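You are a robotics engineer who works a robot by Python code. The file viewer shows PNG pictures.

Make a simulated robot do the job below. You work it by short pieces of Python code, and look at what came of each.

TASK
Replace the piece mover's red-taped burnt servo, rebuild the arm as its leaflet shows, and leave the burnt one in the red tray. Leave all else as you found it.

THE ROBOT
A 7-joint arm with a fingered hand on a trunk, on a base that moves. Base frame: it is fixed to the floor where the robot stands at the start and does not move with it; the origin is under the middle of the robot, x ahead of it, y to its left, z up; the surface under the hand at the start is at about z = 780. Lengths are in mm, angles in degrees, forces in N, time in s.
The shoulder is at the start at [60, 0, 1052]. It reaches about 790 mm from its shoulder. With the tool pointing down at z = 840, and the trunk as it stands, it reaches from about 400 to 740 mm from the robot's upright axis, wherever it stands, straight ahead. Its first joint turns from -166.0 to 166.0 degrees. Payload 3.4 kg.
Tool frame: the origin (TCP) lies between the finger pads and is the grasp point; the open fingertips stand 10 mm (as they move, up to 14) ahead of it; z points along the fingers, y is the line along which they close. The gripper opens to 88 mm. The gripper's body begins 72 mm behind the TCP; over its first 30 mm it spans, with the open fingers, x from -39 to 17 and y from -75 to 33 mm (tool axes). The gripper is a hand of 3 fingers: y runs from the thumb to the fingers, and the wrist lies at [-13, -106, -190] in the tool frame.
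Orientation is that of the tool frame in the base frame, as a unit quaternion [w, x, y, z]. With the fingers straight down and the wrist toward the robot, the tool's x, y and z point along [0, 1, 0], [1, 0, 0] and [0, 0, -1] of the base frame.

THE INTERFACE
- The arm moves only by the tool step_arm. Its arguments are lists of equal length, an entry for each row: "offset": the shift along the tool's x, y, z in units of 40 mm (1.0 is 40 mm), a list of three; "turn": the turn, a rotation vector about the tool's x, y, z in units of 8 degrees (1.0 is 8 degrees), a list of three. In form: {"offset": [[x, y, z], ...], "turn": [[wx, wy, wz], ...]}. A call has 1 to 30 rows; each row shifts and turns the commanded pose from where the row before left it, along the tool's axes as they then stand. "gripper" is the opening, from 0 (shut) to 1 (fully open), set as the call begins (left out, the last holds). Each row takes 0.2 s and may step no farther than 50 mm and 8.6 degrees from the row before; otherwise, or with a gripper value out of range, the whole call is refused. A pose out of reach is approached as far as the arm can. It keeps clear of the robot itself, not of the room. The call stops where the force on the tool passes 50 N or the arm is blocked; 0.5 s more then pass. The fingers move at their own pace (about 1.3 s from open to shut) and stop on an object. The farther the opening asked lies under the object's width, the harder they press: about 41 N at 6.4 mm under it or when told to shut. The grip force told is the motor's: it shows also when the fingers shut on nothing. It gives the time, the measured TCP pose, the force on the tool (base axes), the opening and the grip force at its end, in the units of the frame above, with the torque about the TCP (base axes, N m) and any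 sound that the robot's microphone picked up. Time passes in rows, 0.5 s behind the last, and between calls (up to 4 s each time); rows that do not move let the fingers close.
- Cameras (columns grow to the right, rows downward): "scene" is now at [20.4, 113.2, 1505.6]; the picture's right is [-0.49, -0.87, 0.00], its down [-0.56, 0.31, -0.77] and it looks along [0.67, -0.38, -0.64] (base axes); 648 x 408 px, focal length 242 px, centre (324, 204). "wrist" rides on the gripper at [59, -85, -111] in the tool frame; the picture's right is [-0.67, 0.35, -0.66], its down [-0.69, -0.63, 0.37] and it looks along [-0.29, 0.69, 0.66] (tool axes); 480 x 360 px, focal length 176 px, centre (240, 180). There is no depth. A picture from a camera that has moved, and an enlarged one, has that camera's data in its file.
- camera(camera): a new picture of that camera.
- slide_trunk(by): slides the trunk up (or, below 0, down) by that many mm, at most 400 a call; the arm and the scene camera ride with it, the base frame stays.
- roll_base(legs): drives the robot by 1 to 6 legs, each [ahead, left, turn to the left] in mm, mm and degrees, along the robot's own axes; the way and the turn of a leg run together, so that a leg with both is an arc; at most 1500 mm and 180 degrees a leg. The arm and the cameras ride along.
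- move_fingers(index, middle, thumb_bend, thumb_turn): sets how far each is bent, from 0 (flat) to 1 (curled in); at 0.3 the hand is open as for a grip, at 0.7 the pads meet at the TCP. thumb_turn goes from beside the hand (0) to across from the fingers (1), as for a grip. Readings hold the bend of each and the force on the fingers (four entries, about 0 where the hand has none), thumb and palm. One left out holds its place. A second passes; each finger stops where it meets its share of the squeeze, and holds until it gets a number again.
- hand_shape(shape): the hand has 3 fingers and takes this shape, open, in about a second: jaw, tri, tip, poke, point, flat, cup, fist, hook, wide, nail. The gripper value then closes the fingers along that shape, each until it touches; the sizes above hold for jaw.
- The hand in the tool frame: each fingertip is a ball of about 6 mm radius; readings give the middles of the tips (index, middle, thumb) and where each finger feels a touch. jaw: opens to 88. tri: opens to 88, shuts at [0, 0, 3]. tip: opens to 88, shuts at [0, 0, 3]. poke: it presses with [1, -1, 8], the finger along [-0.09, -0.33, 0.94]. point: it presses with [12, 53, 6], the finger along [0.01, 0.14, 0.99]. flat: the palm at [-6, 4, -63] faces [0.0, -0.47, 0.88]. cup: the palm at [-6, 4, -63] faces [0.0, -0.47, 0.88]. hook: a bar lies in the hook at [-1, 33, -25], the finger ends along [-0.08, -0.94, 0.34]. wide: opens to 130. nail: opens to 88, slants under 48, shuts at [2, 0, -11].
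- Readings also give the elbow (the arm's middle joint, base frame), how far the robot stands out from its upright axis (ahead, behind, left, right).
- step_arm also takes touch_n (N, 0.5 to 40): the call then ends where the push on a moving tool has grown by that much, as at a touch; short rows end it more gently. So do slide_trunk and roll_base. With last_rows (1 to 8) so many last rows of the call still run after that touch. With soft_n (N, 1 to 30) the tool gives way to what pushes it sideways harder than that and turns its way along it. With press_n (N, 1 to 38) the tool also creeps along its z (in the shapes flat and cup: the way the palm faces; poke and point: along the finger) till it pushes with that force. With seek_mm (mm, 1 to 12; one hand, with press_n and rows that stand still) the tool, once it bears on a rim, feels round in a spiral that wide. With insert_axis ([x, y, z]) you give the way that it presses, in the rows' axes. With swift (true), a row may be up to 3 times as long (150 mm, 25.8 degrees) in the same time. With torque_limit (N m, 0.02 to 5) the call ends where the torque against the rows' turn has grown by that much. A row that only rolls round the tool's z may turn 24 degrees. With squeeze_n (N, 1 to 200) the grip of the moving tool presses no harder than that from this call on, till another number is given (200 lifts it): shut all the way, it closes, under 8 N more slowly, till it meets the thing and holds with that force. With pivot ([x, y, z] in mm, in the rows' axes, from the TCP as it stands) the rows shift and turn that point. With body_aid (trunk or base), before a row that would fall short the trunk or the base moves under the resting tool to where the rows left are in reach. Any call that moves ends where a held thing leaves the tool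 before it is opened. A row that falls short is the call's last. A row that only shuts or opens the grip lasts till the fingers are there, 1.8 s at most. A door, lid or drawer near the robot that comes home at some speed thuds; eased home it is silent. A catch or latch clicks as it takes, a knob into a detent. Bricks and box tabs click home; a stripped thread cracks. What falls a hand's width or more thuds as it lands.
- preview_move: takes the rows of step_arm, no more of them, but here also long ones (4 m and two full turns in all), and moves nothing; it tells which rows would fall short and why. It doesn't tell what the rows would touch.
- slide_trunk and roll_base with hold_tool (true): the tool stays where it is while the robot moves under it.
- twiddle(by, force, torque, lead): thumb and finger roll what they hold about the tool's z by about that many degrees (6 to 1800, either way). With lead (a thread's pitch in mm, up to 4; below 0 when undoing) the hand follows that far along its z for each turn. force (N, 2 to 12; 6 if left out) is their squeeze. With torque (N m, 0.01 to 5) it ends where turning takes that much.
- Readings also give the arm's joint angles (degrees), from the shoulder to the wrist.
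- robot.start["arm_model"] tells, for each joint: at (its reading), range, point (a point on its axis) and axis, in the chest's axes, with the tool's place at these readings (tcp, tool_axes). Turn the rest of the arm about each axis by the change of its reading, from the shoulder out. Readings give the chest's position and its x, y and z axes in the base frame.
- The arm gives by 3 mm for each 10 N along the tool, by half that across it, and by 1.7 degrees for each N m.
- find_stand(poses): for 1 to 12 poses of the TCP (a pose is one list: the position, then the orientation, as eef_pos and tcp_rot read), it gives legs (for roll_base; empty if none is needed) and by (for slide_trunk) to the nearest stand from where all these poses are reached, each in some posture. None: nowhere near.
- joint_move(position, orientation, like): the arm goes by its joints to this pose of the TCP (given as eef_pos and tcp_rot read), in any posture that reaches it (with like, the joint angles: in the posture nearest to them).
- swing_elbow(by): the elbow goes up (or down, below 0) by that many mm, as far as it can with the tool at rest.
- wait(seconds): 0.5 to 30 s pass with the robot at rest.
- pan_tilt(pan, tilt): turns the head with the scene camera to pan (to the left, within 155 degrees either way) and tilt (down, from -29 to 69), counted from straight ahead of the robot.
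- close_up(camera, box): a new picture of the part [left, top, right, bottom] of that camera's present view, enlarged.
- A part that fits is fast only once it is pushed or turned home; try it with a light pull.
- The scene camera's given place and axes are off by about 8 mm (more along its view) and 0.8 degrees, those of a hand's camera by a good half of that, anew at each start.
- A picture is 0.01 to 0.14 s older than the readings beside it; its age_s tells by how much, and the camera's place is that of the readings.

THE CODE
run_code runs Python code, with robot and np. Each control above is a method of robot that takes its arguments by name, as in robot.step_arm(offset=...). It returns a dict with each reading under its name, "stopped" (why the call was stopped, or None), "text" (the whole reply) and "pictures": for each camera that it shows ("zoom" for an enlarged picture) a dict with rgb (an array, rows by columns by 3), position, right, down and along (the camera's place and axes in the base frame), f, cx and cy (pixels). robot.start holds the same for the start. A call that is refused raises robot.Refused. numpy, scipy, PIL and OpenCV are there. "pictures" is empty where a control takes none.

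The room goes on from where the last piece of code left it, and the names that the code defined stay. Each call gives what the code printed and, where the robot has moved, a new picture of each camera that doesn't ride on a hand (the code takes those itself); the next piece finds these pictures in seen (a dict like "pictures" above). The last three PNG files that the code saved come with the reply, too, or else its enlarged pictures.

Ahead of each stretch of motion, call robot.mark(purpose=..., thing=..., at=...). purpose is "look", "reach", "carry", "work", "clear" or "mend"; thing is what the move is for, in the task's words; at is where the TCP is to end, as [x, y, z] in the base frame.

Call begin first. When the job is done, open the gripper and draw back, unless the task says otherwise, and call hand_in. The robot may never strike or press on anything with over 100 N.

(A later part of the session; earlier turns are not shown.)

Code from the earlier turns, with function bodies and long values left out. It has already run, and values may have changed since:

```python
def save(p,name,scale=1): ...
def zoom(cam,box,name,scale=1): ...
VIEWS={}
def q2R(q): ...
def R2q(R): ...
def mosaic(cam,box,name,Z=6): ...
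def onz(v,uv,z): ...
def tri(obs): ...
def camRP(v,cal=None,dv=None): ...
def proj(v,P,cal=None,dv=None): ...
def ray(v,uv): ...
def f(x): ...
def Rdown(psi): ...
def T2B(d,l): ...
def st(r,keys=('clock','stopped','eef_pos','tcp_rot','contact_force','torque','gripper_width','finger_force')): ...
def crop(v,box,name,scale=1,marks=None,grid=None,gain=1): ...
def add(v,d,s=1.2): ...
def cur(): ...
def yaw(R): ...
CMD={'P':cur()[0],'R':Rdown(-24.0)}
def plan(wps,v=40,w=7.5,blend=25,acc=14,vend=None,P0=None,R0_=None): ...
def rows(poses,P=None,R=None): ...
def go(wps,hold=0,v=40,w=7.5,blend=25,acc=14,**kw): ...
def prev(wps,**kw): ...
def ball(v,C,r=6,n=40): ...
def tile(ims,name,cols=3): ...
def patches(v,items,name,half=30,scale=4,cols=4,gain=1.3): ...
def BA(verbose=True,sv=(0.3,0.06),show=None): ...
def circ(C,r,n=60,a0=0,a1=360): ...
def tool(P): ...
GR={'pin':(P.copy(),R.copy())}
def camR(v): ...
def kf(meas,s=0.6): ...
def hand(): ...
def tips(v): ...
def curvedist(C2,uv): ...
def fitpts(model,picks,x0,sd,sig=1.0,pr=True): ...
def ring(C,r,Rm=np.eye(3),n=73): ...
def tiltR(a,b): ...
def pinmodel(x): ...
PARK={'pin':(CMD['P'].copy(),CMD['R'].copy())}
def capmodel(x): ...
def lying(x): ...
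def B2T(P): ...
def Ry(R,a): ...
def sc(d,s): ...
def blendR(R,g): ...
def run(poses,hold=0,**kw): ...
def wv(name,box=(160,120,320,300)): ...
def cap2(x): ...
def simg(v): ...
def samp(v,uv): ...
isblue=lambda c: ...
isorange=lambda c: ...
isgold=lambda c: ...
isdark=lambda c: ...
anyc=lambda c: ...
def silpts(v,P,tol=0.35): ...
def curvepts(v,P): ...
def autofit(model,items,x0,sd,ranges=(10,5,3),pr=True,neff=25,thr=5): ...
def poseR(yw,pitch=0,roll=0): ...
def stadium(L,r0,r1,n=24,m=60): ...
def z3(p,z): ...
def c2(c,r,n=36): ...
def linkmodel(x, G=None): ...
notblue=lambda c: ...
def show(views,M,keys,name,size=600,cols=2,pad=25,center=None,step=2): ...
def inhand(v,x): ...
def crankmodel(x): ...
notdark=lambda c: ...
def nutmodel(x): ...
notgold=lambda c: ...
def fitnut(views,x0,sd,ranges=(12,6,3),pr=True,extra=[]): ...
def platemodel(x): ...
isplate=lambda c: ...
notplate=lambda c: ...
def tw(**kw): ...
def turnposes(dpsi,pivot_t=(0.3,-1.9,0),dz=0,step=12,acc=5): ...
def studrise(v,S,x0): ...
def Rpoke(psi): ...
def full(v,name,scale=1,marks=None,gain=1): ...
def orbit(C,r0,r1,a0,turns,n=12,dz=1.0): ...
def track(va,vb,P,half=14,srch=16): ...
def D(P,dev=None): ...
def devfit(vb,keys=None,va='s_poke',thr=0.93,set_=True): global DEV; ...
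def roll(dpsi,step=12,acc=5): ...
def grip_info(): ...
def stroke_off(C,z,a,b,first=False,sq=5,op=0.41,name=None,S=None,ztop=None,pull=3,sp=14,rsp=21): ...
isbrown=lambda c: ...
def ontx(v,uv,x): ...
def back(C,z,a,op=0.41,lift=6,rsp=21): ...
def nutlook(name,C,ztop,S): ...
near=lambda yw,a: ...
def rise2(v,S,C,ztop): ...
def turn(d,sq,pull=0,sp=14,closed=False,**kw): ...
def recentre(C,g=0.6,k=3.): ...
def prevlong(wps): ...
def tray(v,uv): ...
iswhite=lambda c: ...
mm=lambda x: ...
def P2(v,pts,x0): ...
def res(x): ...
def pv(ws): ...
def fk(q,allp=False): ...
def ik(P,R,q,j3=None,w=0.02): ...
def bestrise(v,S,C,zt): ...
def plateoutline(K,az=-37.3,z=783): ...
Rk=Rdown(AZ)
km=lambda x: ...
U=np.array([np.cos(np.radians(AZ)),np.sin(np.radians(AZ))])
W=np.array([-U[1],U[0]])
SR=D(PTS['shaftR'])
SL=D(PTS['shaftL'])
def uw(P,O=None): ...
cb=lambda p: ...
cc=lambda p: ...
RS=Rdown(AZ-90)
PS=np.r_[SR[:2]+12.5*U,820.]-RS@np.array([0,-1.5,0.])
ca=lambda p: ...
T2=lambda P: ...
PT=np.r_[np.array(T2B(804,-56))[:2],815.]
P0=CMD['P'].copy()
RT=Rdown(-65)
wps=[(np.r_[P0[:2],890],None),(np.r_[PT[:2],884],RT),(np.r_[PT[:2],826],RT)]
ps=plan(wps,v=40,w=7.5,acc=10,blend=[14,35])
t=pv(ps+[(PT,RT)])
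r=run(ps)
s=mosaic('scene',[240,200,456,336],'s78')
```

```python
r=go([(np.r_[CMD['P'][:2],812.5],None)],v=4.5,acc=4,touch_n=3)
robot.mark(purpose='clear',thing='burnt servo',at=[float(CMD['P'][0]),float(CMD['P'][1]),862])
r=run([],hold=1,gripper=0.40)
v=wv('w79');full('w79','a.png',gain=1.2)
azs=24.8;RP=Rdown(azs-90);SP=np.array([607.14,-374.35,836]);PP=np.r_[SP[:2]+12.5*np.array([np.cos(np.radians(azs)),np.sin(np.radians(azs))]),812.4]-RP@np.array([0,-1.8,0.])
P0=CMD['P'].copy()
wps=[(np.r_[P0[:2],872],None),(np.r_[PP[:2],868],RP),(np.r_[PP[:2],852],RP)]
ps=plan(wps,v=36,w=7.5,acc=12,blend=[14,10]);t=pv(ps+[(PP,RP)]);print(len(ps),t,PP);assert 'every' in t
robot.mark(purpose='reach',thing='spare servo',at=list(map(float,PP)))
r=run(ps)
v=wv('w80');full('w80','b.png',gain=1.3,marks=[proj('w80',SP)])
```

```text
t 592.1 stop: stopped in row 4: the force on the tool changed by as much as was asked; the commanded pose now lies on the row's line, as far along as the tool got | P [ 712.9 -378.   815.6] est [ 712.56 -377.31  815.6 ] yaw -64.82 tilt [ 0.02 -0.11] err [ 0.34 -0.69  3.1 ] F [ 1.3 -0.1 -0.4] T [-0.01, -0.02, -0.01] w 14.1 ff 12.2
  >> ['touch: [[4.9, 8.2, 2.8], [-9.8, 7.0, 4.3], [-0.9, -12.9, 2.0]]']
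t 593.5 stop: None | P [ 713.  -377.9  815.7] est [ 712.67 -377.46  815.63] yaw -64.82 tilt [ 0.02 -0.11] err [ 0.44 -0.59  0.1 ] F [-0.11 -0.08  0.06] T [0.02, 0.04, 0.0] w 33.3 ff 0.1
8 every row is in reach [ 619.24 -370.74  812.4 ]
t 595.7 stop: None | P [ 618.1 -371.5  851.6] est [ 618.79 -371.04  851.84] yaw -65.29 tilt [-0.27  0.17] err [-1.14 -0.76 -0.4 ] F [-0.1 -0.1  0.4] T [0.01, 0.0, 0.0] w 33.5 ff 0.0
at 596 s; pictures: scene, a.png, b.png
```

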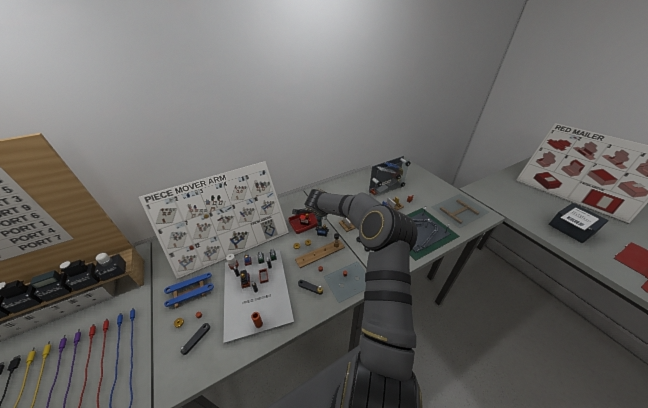

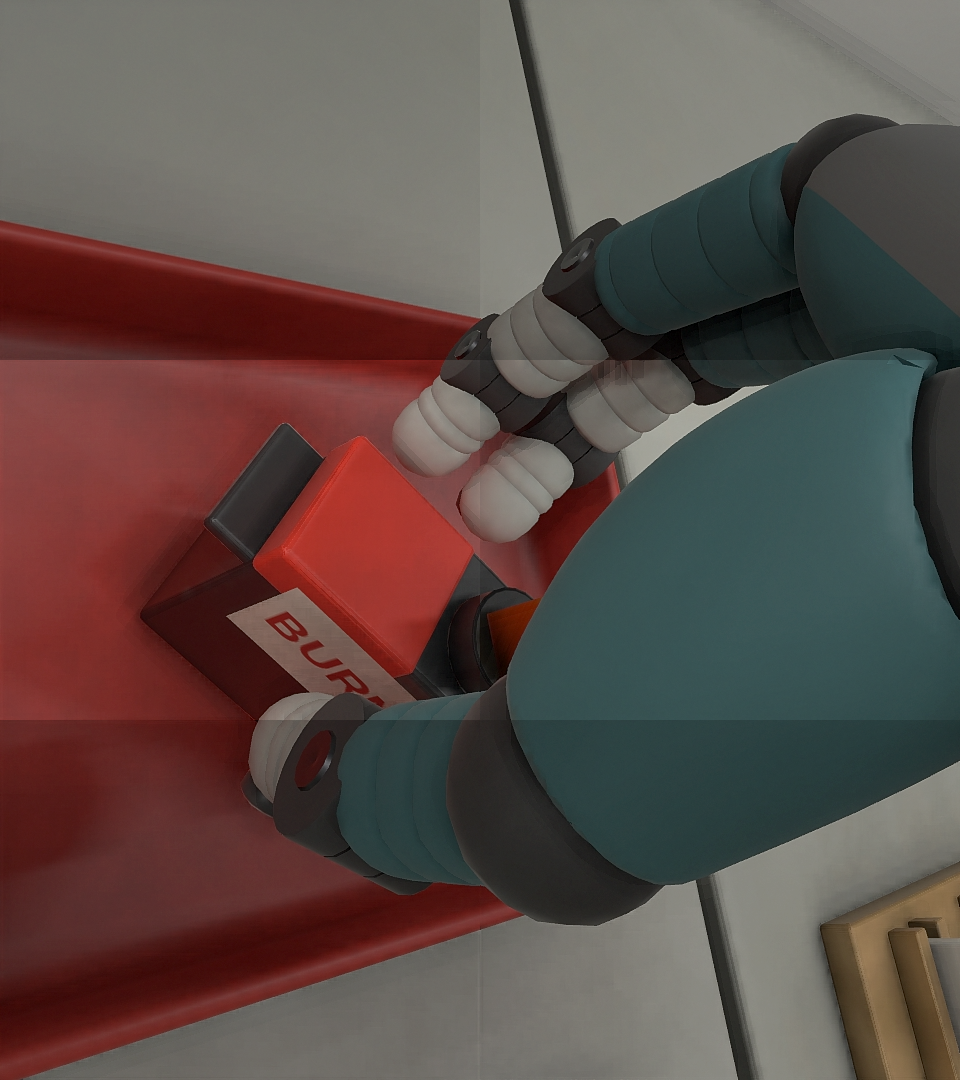

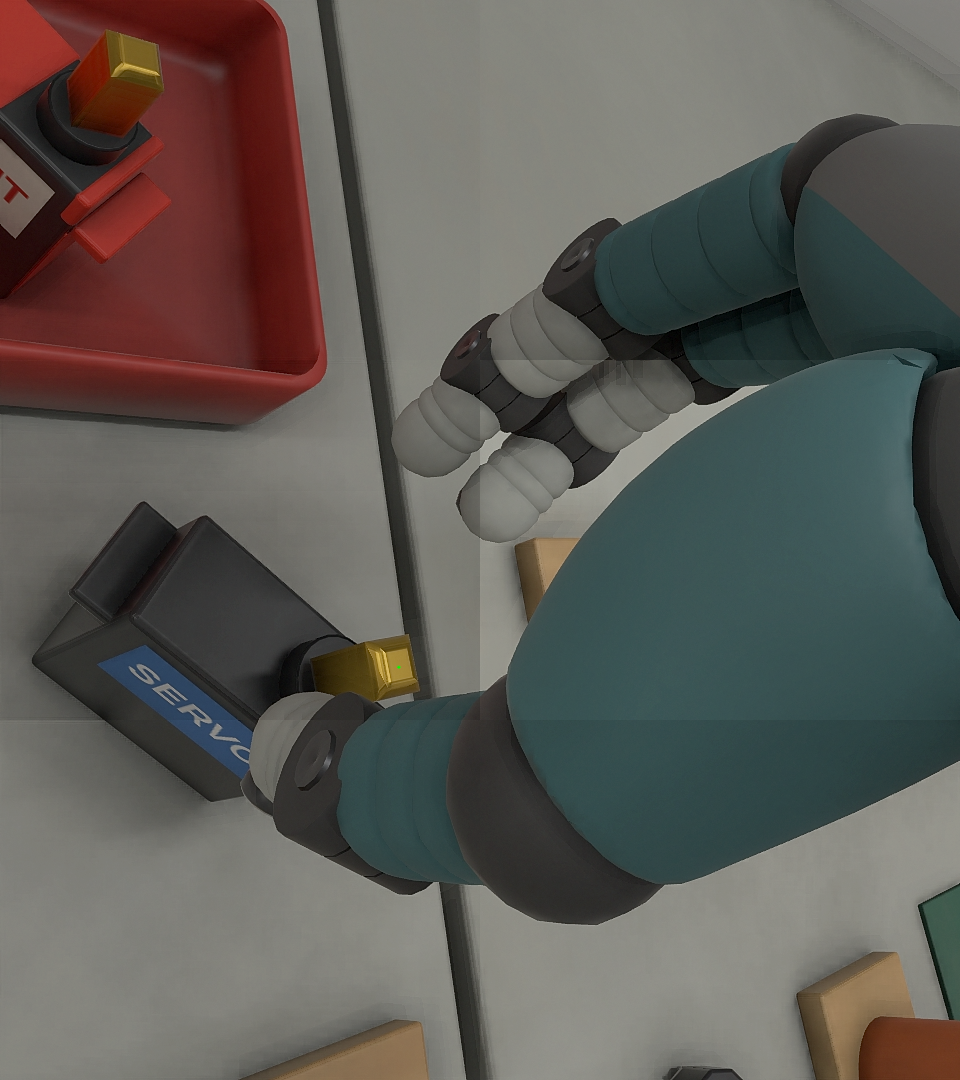

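```python
V=VIEWS['w80'];tt=lambda P:((P-V['tcp'])@V['R']).round(2)
a,b=onz('w80',np.array([32.5,660.5]),780.3),onz('w80',np.array([212.,800]),780.3);print(tt(a),tt(b),np.degrees(np.arctan2(*(a-b)[1::-1])))
print([tt(onz('w80',np.array(p),816.3)) for p in [(206.,516),(133.,617),(345.,634)]])
V=VIEWS['w75'];print([tt(onz('w75',np.array(p),825)) for p in [(220.,511),(150.,612)]],tt(onz('w75',np.array([415.,663]),844.3)))
V=VIEWS['w80'];print(tt(onz('w80',np.array([398.,667]),836)))
r=go([(PP,RP)],v=14,acc=6,touch_n=3);assert not r['stopped']
wv('w81a')
r=run([],hold=4,gripper=0,squeeze_n=12);hand();print(r.get('touch'))
v=wv('w81');full('w81','a.png',gain=1.4)
```

```text
[ 17.97 -10.67  71.26] [-20.87 -10.84  71.23] 24.561064237661885
[array([17.9 ,  7.78, 35.17]), array([ 17.91, -11.04,  35.27]), array([-11.34,   8.24,  35.14])]
[array([16.93,  9.21, 33.91]), array([16.72, -9.61, 33.92])] [-13.42  -0.05  14.59]
[-11.75  -1.74  15.49]
t 597.8 stop: None | P [ 618.5 -371.7  812.9] est [ 619.05 -370.99  812.53] yaw -65.29 tilt [-0.27  0.17] err [-0.74 -0.96  0.5 ] F [ 0.3  0.2 -0.4] T [-0.01, 0.03, 0.0] w 33.5 ff 0.0
t 599.5 stop: None | P [ 618.5 -371.9  813. ] est [ 618.88 -371.11  812.59] yaw -65.29 tilt [-0.27  0.17] err [-0.47 -0.96  0.5 ] F [-0.06 -0.12 -0.22] T [0.0, 0.01, 0.03] w 13.3 ff 12.5
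  >> ['touch: [[6.3, 8.4, 4.0], [-8.5, 9.4, 2.3], [-0.1, -11.5, 3.0]]']
{'shape': 'jaw', 'bend': [0.64, 0.64, 0.62, 1.0], 'finger forces': [8.0, 4.0, 0.0, 0.0, 11.8, 0.0], 'fingertips': [[6.2, 12.4, 3.8], [-9.4, 13.1, 3.0], [-0.5, -15.5, 2.9]], 'joint angles': [43.1, 62.9, 40.6, 75.7, -87.8, 38.9, 77.6], "joints allow a turn about the tool's z of": [50.0, -80.0], 'trunk travel left (down, up)': [-528.0, 62.0]}
[[6.3, 8.4, 4.0], [-8.5, 9.4, 2.3], [-0.1, -11.5, 3.0]]
at 600 s; pictures: scene, a.png
```

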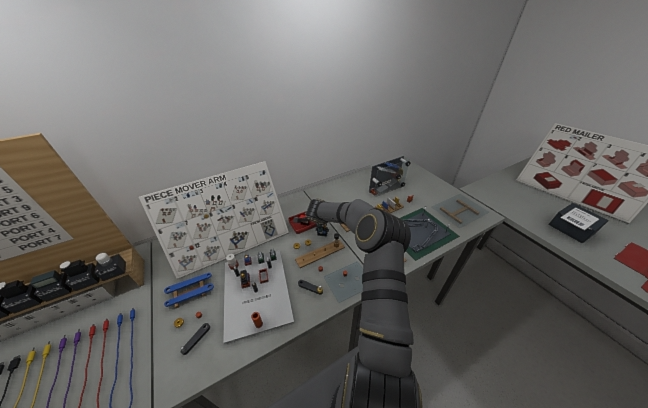

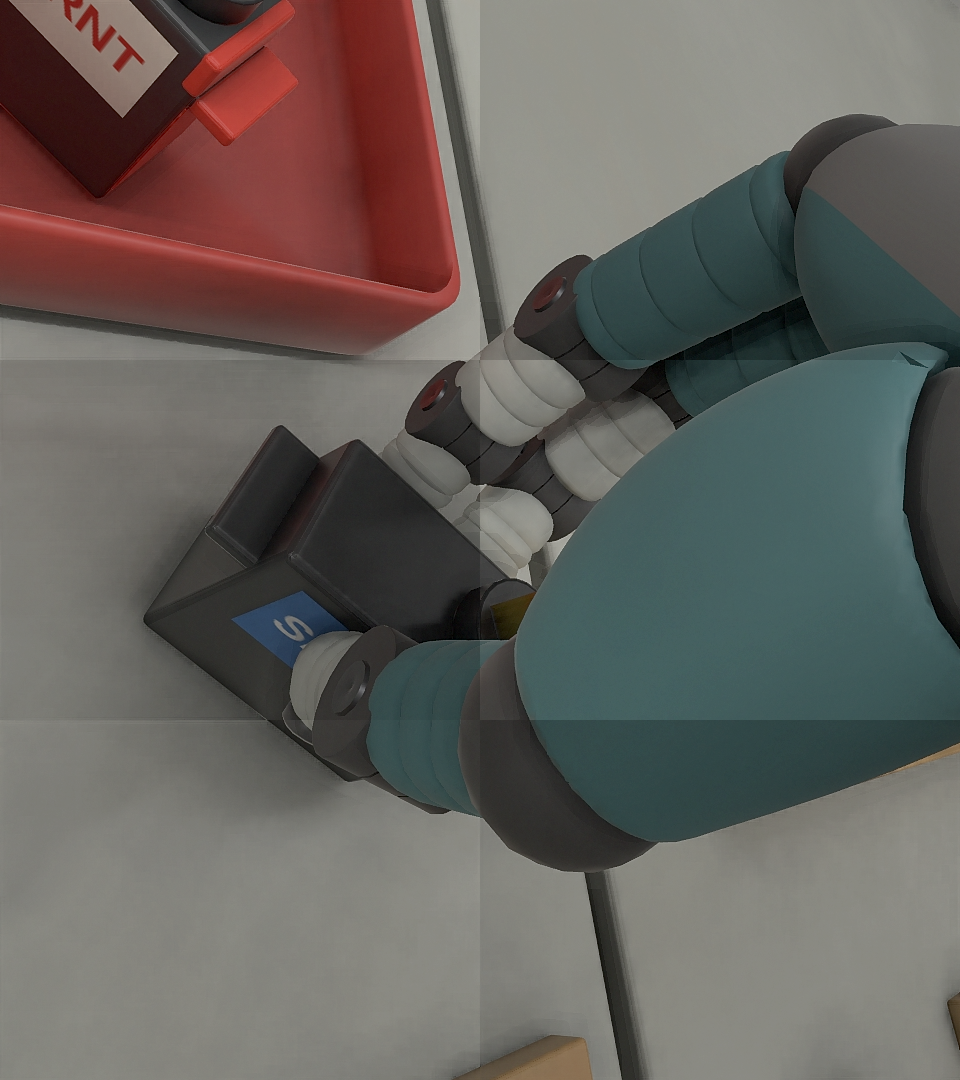

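```python
P0=CMD['P'].copy();PB=GR['burnt'][0]
robot.mark(purpose='carry',thing='spare servo',at=list(map(float,PB)))
wps=[(np.r_[P0[:2],850],None),(np.r_[P0[:2]*.8+PB[:2]*.2,888],Rdown(-72)),(np.r_[PB[:2],890],RS),(np.r_[PB[:2],846],RS)]
ps=plan(wps,v=40,w=7.5,acc=10,blend=[15,25,16]);t=pv(ps+[(PB,RS)]);print(len(ps),t);assert 'every' in t
r=run(ps);print(r.get('touch'));hand()
v=wv('w82');full('w82','a.png',gain=1.5)
s=mosaic('scene',[230,250,302,296],'s82');full(s,'b.png',2.5,gain=1.4)
```

```text
15 every row is in reach
t 603.0 stop: None | P [659.3 -91.8 846.9] est [659.12 -91.97 846.71] yaw -127.20 tilt [-0.25  0.33] err [0.85 0.82 0.9 ] F [ 0.2 -0.1 -0.4] T [-0.01, 0.0, -0.01] w 12.9 ff 12.2
  >> ['touch: [[5.6, 8.0, 4.0], [-9.4, 8.0, 3.0], [2.0, -12.1, 2.2]]']
[[5.6, 8.0, 4.0], [-9.4, 8.0, 3.0], [2.0, -12.1, 2.2]]
{'shape': 'jaw', 'bend': [0.64, 0.64, 0.63, 1.0], 'finger forces': [7.8, 3.9, 0.0, 0.0, 11.6, 0.0], 'fingertips': [[6.2, 12.4, 3.8], [-8.9, 12.1, 3.7], [0.9, -14.9, 3.4]], 'joint angles': [4.1, 65.0, 42.9, 64.2, -64.5, 95.7, 145.2], "joints allow a turn about the tool's z of": [40.0, -120.0], 'trunk travel left (down, up)': [-528.0, 62.0]}
at 603 s; pictures: scene, a.png, b.png
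```

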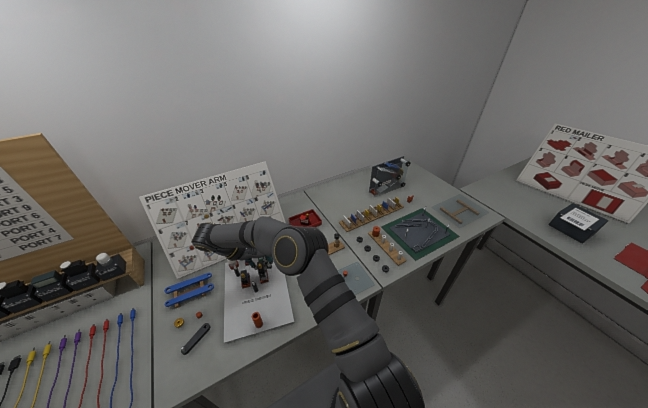

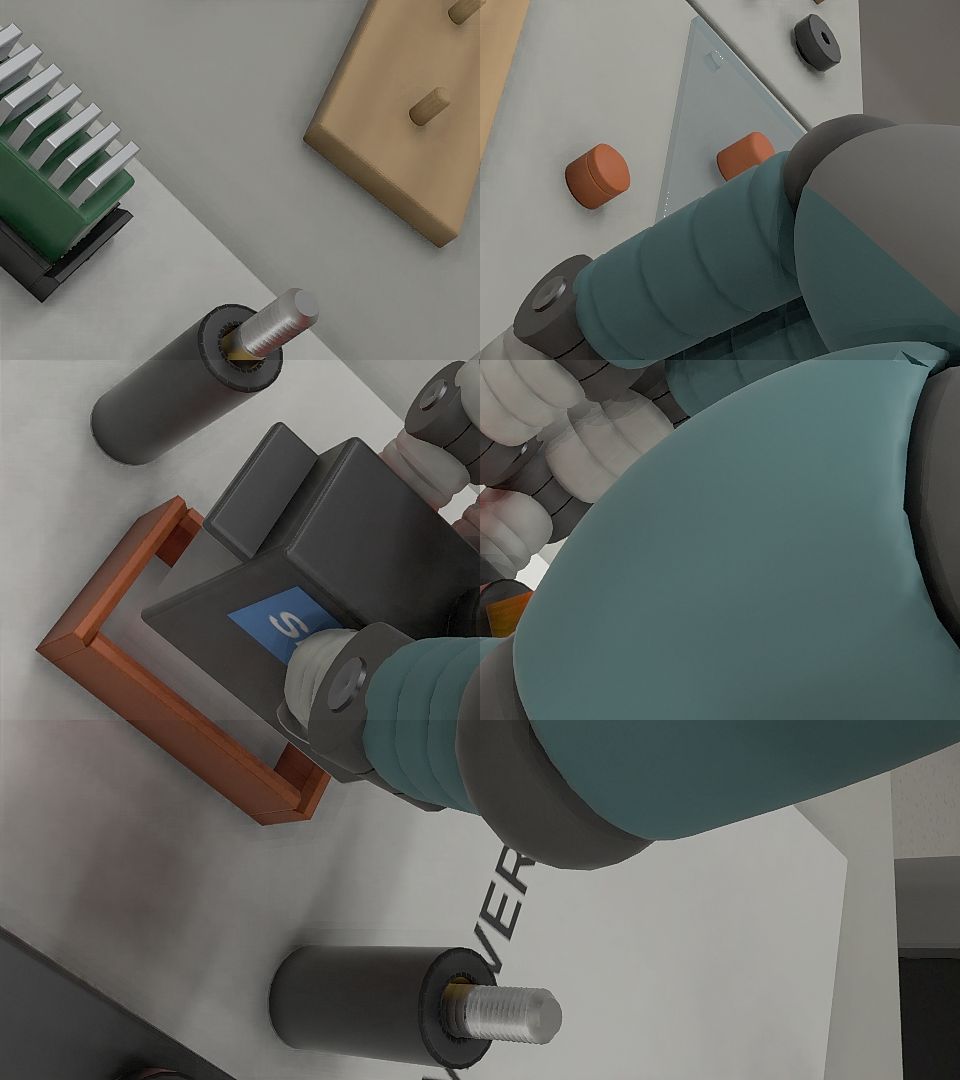

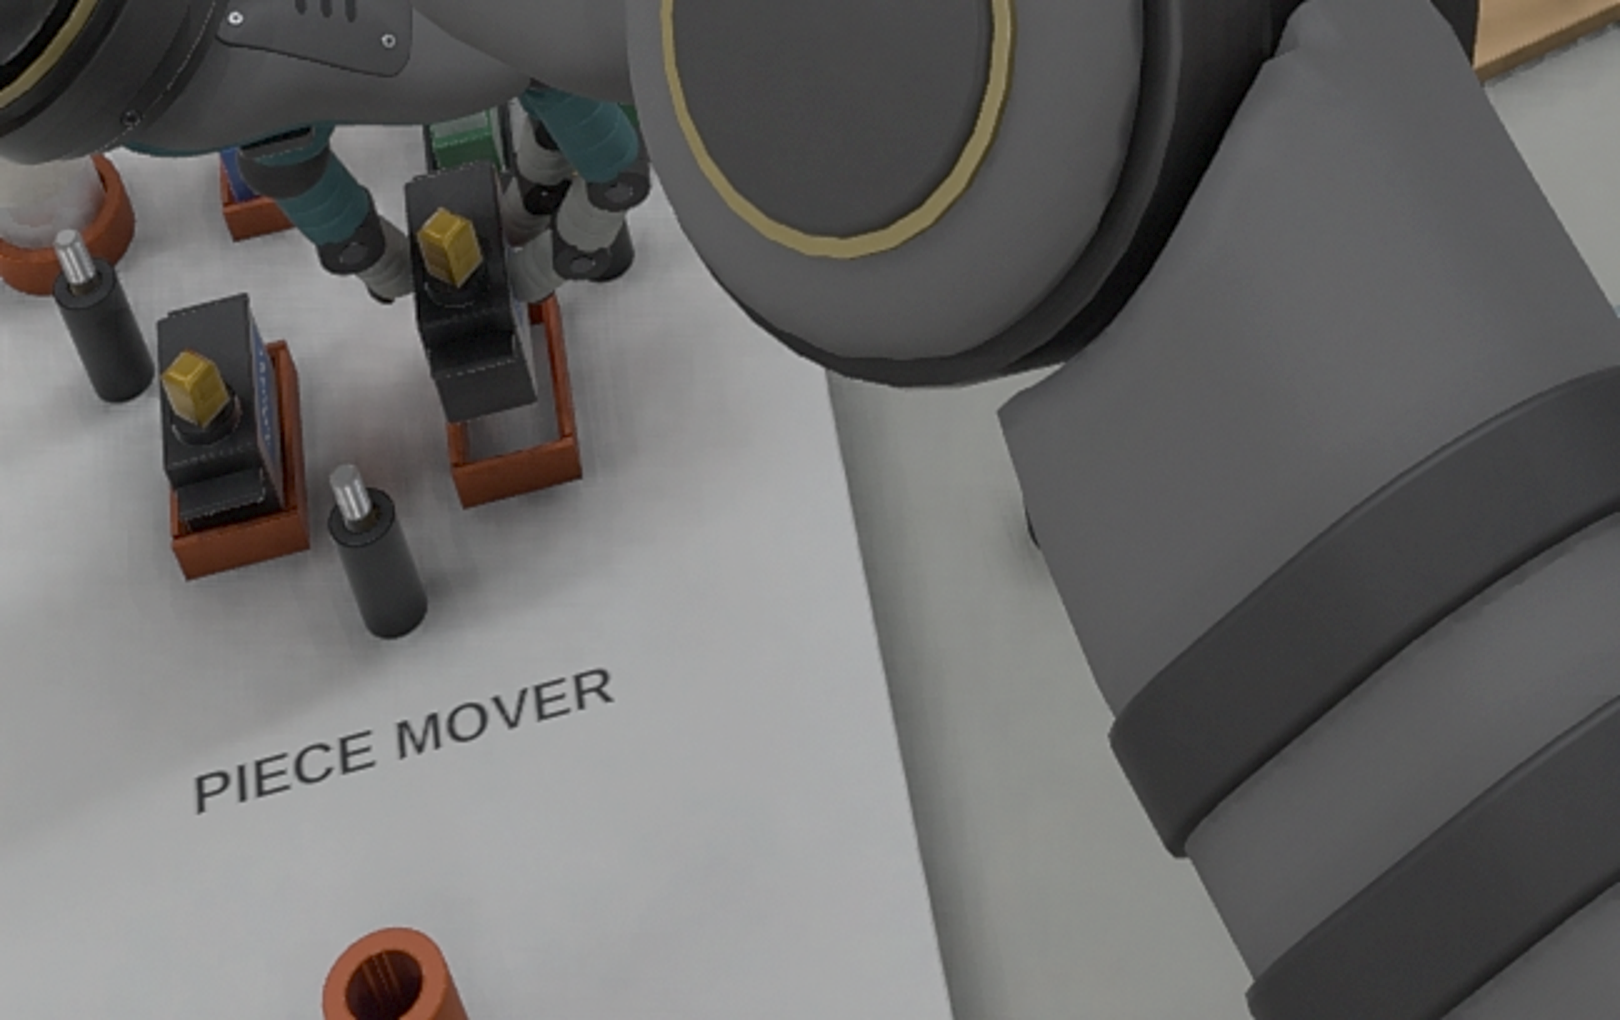

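```python
zb=CMD['P'][2]-32.5
for vv,sv,pk,z in [('w82',[(142,614.5),(347,781)],[(36,649),(263,825)],zb),('w77',[(143,607)],[(19,662),(249,837)],849.4-32.4)]:
    print(vv,'servo',[uw(onz(vv,np.array(p,float),z)).round(1).tolist() for p in sv],'pocket',[uw(onz(vv,np.array(p,float),787.8)).round(1).tolist() for p in pk])
print('s82 servo',[uw(onz('s82',np.array(p)/2.5,zb)).round(1).tolist() for p in [(447,421),(536,401)]],'pocket',[uw(onz('s82',np.array(p)/2.5,787.8)).round(1).tolist() for p in [(465,506),(582,477)]],'shaft',uw(onz('s82',np.array((442,226))/2.5,zb+56)).round(1))
print(tri([('w82',(347,781)),('s82',np.array((447,421))/2.5)]),uw(tri([('w82',(347,781)),('s82',np.array((447,421))/2.5)])[0]))
print(uw(tri([('w82',(263,825)),('s82',np.array((465,506))/2.5)])[0]))
print('top rear',[uw(onz('w82',np.array(p,float),zb+36.3)).round(1).tolist() for p in [(357,438),(287,550)]])
```

```text
w82 servo [[29.7, 11.1, 814.2], [-9.8, 10.9, 814.2]] pocket [[32.9, 13.5, 787.8], [-13.9, 13.4, 787.8]]
w77 servo [[30.4, 9.0, 817.0]] pocket [[33.5, 14.1, 787.8], [-13.5, 13.9, 787.8]]
s82 servo [[-8.4, 11.3, 814.2], [-9.1, -8.1, 814.2]] pocket [[-12.9, 12.6, 787.8], [-13.2, -13.4, 787.8]] shaft [  0.1   1.2 870.2]
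(array([649.34, -69.53, 815.19]), [0.12, 0.12]) [ -9.19  11.25 815.19]
[-13.49  13.03 788.24]
top rear [[30.0, -7.1, 850.5], [29.9, 11.2, 850.5]]
at 603 s; pictures: none, as the robot has not moved
```

```python
P0=CMD['P'].copy();xy=P0[:2]-0.4*U-1.5*W
r=run([(np.r_[xy,z],CMD['R']) for z in (843,839,836,833,829,825,822,820,818.5)],touch_n=4);print(r.get('touch'),r['text'].count('sound'))
v=wv('w83');full('w83','a.png',gain=1.5)
s=mosaic('scene',[230,250,302,296],'s83');full(s,'b.png',2,gain=1.4)
```

```text
t 605.6 stop: stopped in row 9: the force on the tool changed by as much as was asked; the commanded pose now lies on the row's line, as far along as the tool got | P [658.3 -92.  821.7] est [657.95 -92.46 821.7 ] yaw -127.20 tilt [-0.14  0.29] err [0.35 0.46 3.2 ] F [ 0.3  0.3 -0.5] T [0.01, 0.02, 0.01] w 12.9 ff 12.4
  >> ['touch: [[6.6, 8.0, 4.2], [-8.1, 8.0, 3.6], [-0.3, -12.0, 3.5]]']
[[6.6, 8.0, 4.2], [-8.1, 8.0, 3.6], [-0.3, -12.0, 3.5]] 0
at 606 s; pictures: scene, a.png, b.png
```

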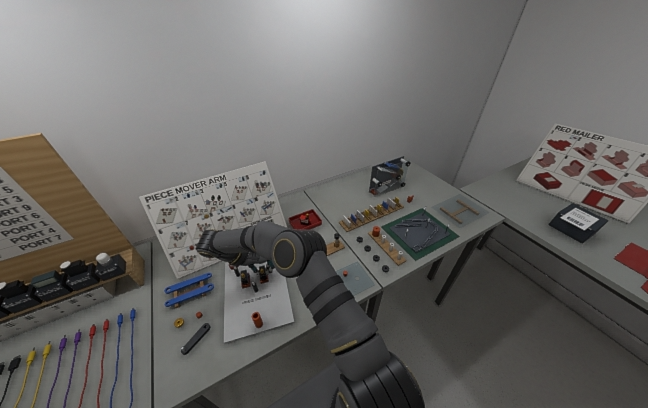

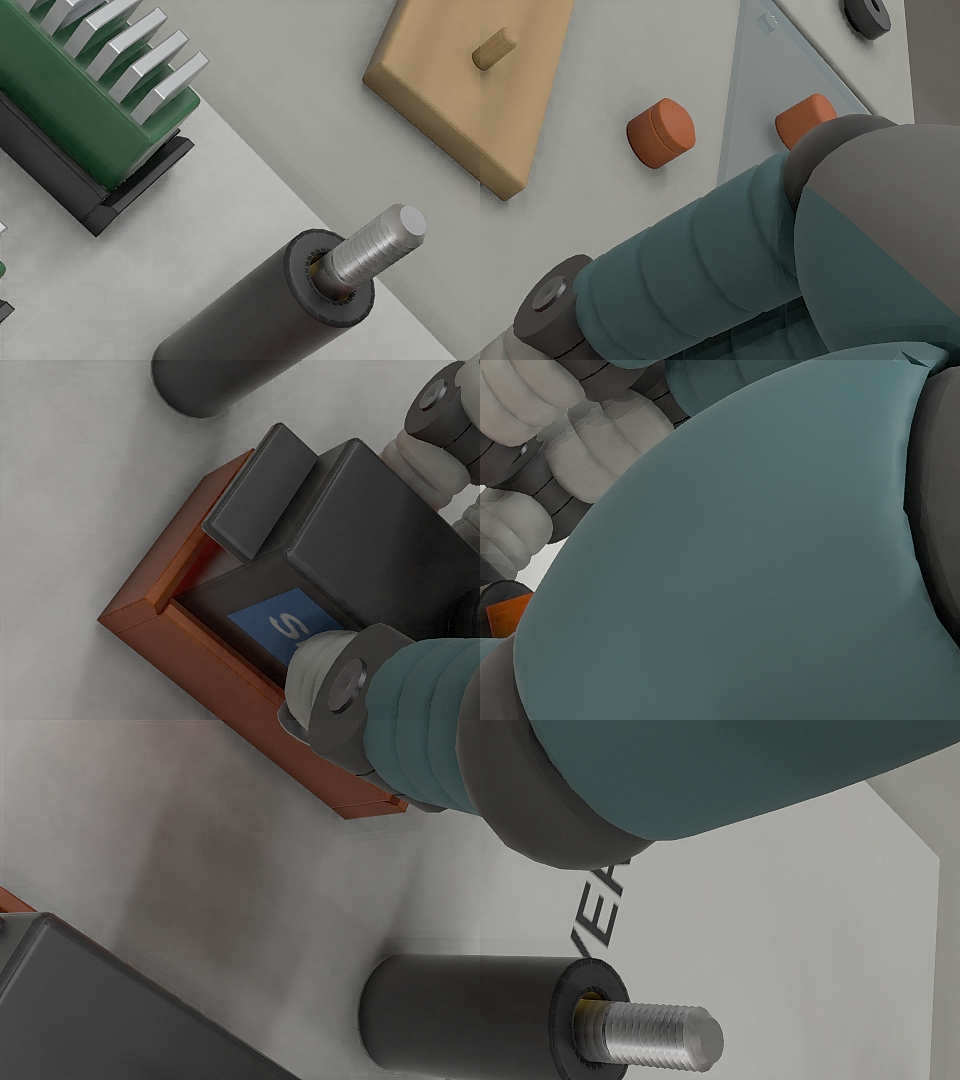

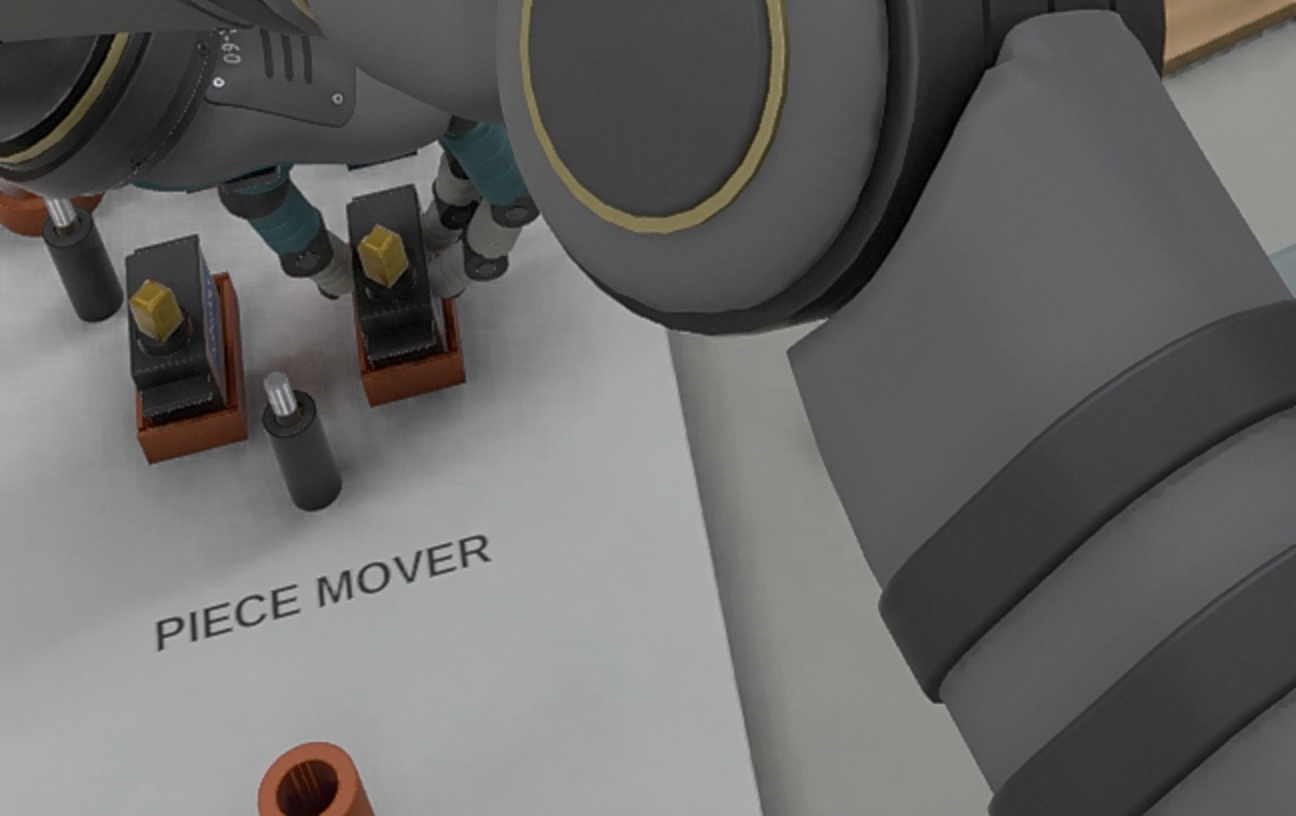

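```python
robot.mark(purpose='clear',thing='spare servo',at=[float(CMD['P'][0]),float(CMD['P'][1]),872])
r=run([],hold=1,gripper=0.38);wv('w84')
Pp,Rp=PARK['plate'];Rp=Rdown(-27.15)
xk=autofit(km,[('w74','k','sil',isorange,None)],np.r_[(Pp+Rp@np.array([-1.2,-1.8,0]))[:2],798.4],[2,2,.3],ranges=(14,6,3))
Pg=np.r_[xk[:2],796.0]-Rp@np.array([-1.2,-1.8,0.]);print(Pp,Pg)
P0=CMD['P'].copy()
wps=[(np.r_[P0[:2],876],None),(np.array([545.,-180,872]),Rdown(-70)),(np.r_[Pg[:2],850],Rp),(np.r_[Pg[:2],813],Rp)]
ps=plan(wps,v=42,w=8.2,acc=12,blend=[16,40,18]);t=pv(ps+[(Pg,Rp),(Pg+[0,0,75],Rp),(GR['plate'][0]+[0,0,35],Rk),GR['plate']]);print(len(ps),t);assert 'every' in t
robot.mark(purpose='reach',thing='clear plate',at=list(map(float,Pg)))
r=run(ps);hand()
v=wv('w85');full('w85','a.png',gain=1.2,marks=[proj('w85',xk+z3(c2([0,0],7.3,24),0))])
s=mosaic('scene',[160,220,376,356],'s85');devfit('s85')
for k in (SR,SL): print(track('s74','s85',k,half=10))
crop(s,(440,190,720,450),'b.png',4,gain=1.5)
```

```text
t 607.0 stop: None | P [658.5 -91.5 821.3] est [657.92 -92.14 821.28] yaw -127.20 tilt [-0.25  0.33] err [0.73 0.8  0.02] F [ 0.28 -0.28  0.  ] T [0.03, 0.0, 0.03] w 30.7 ff 0.0
auto [ 438.2  -262.37  798.63] sd [0.09 0.17 0.23] [('w74', 'k', 50, 0.4)]
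[ 439.3  -261.52  796.03] [ 440.35 -262.12  796.  ]
18 every row is in reach
t 611.0 stop: None | P [ 440.4 -261.8  812.7] est [ 440.39 -261.87  812.76] yaw -27.17 tilt [0.26 0.02] err [ 0.05  0.32 -0.3 ] F [ 0.1 -0.4 -0.5] T [-0.01, 0.0, 0.02] w 30.8 ff 0.0
{'shape': 'jaw', 'bend': [0.54, 0.55, 0.56, 1.0], 'finger forces': [0.0, 0.0, 0.0, 0.0, 0.1, 0.1], 'fingertips': [[5.4, 22.7, 4.1], [-8.8, 22.4, 4.0], [-0.3, -24.0, 2.4]], 'joint angles': [87.1, 41.3, 51.2, 129.0, -141.1, 6.5, 92.0], "joints allow a turn about the tool's z of": [230.0, -320.0], 'trunk travel left (down, up)': [-529.0, 61.0]}
dev [-1.1  -1.37 -0.49] fixed off [ 0.08 -0.    0.  ] 4 {'bBL': np.float64(0.07), 'bFL': np.float64(0.07), 'bFR': np.float64(0.02), 'motor': np.float64(0.17), 'post': np.float64(0.06), 'txt': np.float64(0.07), 'txt2': np.float64(0.07)}
(array([-0.84,  0.28,  0.  ]), np.float32(0.48087022))
(array([-0.07, -0.  ,  0.  ]), np.float32(0.98520327))
at 611 s; pictures: scene, a.png, b.png
```

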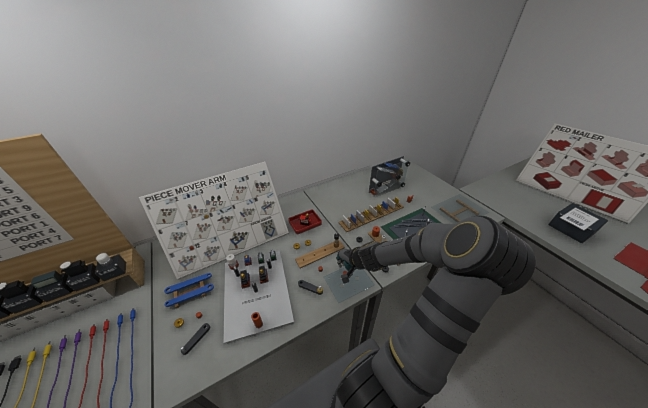

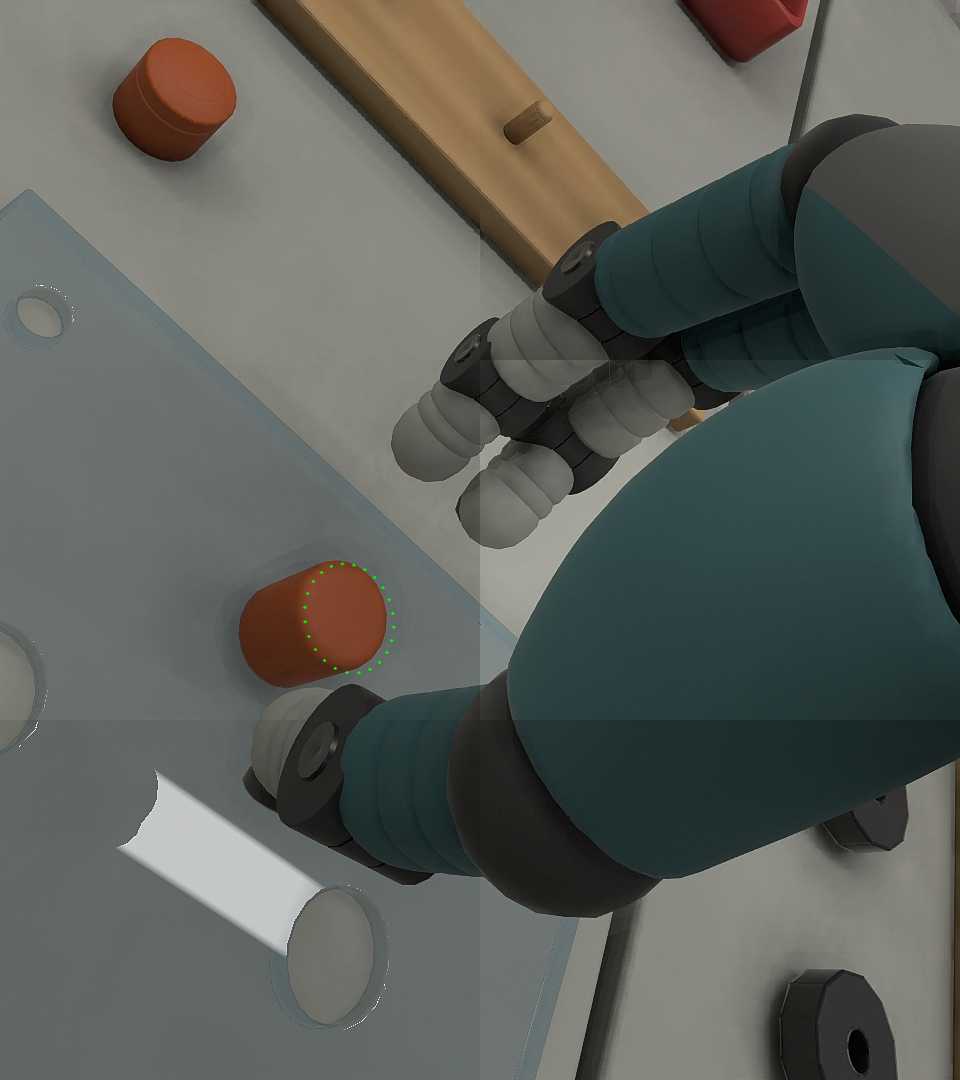

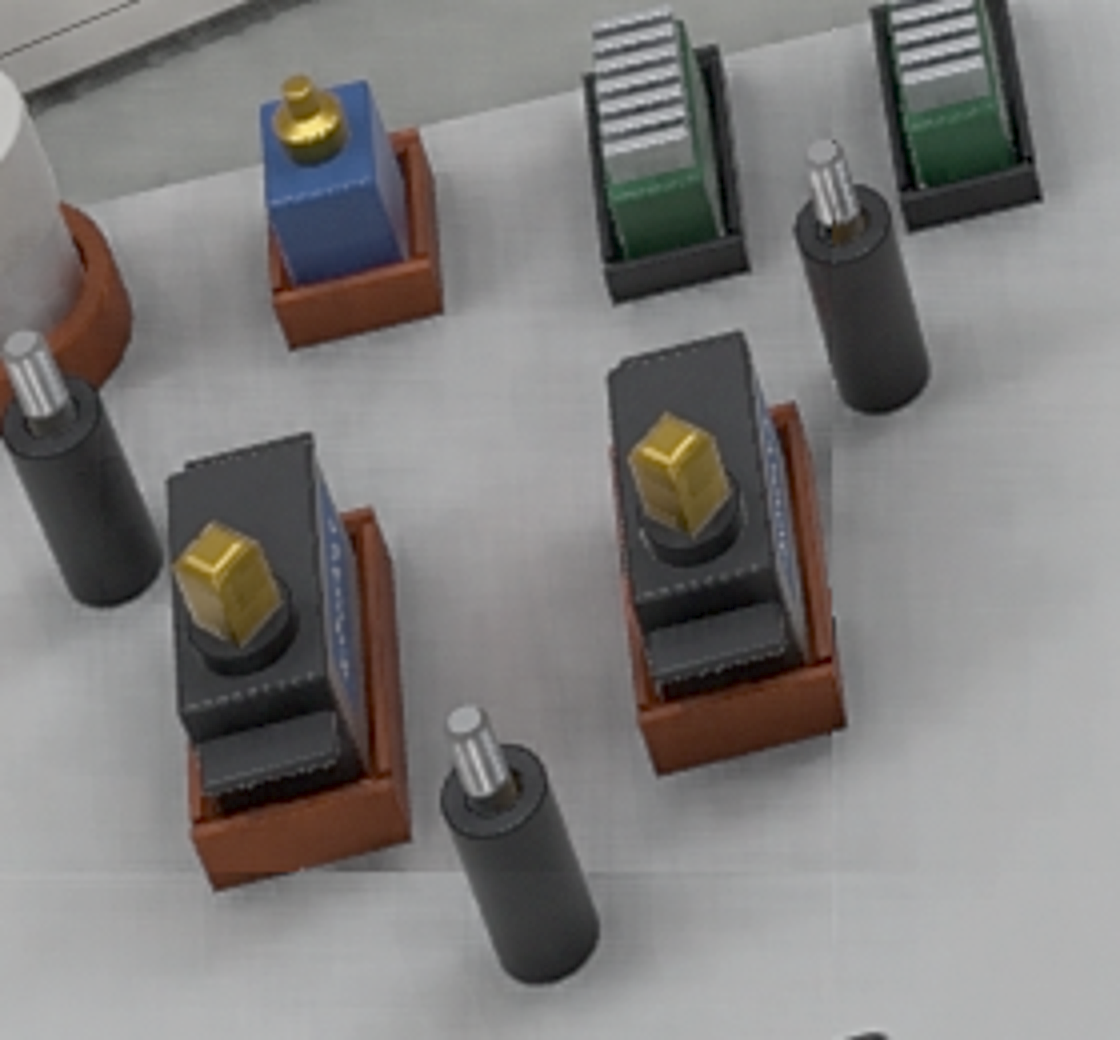

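```python
xk2=autofit(km,[('w85','k','sil',isorange,None)],xk,[2,2,.15],ranges=(14,6,3))
Pg=np.r_[xk2[:2],796.0]-Rp@np.array([-1.2,-1.8,0.])
r=go([(Pg,Rp)],v=10,acc=5,touch_n=3);assert not r['stopped']
r=run([],hold=5,gripper=0,squeeze_n=12);hand();print(r.get('touch'));assert all(r['touch'])
wv('w86')
Pk,Rk_=GR['plate'];P0=CMD['P'].copy()
robot.mark(purpose='carry',thing='clear plate',at=list(map(float,Pk)))
wps=[(np.r_[P0[:2],878],None),(np.r_[Pk[:2],882],Rk),(np.r_[Pk[:2],868],Rk)]
ps=plan(wps,v=36,w=5,acc=7,blend=[38,10]);t=pv(ps+[(Pk,Rk)]);print(len(ps),t);assert 'every' in t
r=run(ps);hand();print(r.get('touch'))
v=wv('w87');full('w87','a.png',gain=1.2)
s=mosaic('scene',[160,220,376,356],'s87');crop(s,(330,120,780,520),'b.png',2.6,gain=1.2)
```

```text
auto [ 438.74 -261.63  798.64] sd [0.06 0.1  0.14] [('w85', 'k', 51, 0.3)]
t 613.1 stop: None | P [ 440.5 -262.1  795.8] est [ 440.77 -261.61  795.94] yaw -27.33 tilt [0.35 0.08] err [-0.39 -0.72 -0.2 ] F [ 0.2  0.  -0.5] T [0.0, -0.01, -0.01] w 30.8 ff 0.2
t 615.2 stop: None | P [ 440.6 -262.1  795.5] est [ 440.73 -261.73  795.83] yaw -27.33 tilt [0.35 0.08] err [-0.17 -0.49 -0.44] F [0.21 0.04 0.13] T [0.02, 0.0, -0.02] w 7.4 ff 8.5
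  >> ['touch: [[2.4, 6.3, 3.2], [-7.2, 7.4, 3.2], [0.0, -5.4, 1.6]]']
{'shape': 'jaw', 'bend': [0.68, 0.67, 0.66, 1.0], 'finger forces': [4.7, 3.8, 0.0, 0.0, 7.5, 0.0], 'fingertips': [[4.3, 9.4, 2.5], [-9.9, 9.1, 3.0], [0.1, -11.0, 2.0]], 'joint angles': [86.9, 46.6, 50.8, 128.1, -142.9, 10.0, 90.5], "joints allow a turn about the tool's z of": [230.0, -320.0], 'trunk travel left (down, up)': [-529.0, 61.0]}
[[2.4, 6.3, 3.2], [-7.2, 7.4, 3.2], [0.0, -5.4, 1.6]]
17 every row is in reach
t 619.6 stop: None | P [693.1 -77.7 867.6] est [693.   -77.83 867.67] yaw -37.13 tilt [0. 0.] err [ 0.59  0.75 -0.4 ] F [ 0.2  0.  -1.4] T [-0.01, 0.0, 0.0] w 7.1 ff 12.3
  >> ['touch: [[2.3, 5.4, 2.7], [-8.4, 5.6, 2.7], [-0.1, -7.4, 1.7]]']
{'shape': 'jaw', 'bend': [0.69, 0.67, 0.67, 1.0], 'finger forces': [6.7, 5.5, 0.1, 0.0, 10.4, 0.0], 'fingertips': [[4.9, 7.1, 3.1], [-9.5, 10.2, 2.4], [1.1, -10.2, 2.0]], 'joint angles': [-61.0, 52.7, -60.5, 102.6, -113.9, -22.9, 162.3], "joints allow a turn about the tool's z of": [0.0, -130.0], 'trunk travel left (down, up)': [-529.0, 61.0]}
[[2.3, 5.4, 2.7], [-8.4, 5.6, 2.7], [-0.1, -7.4, 1.7]]
at 620 s; pictures: scene, a.png, b.png
```

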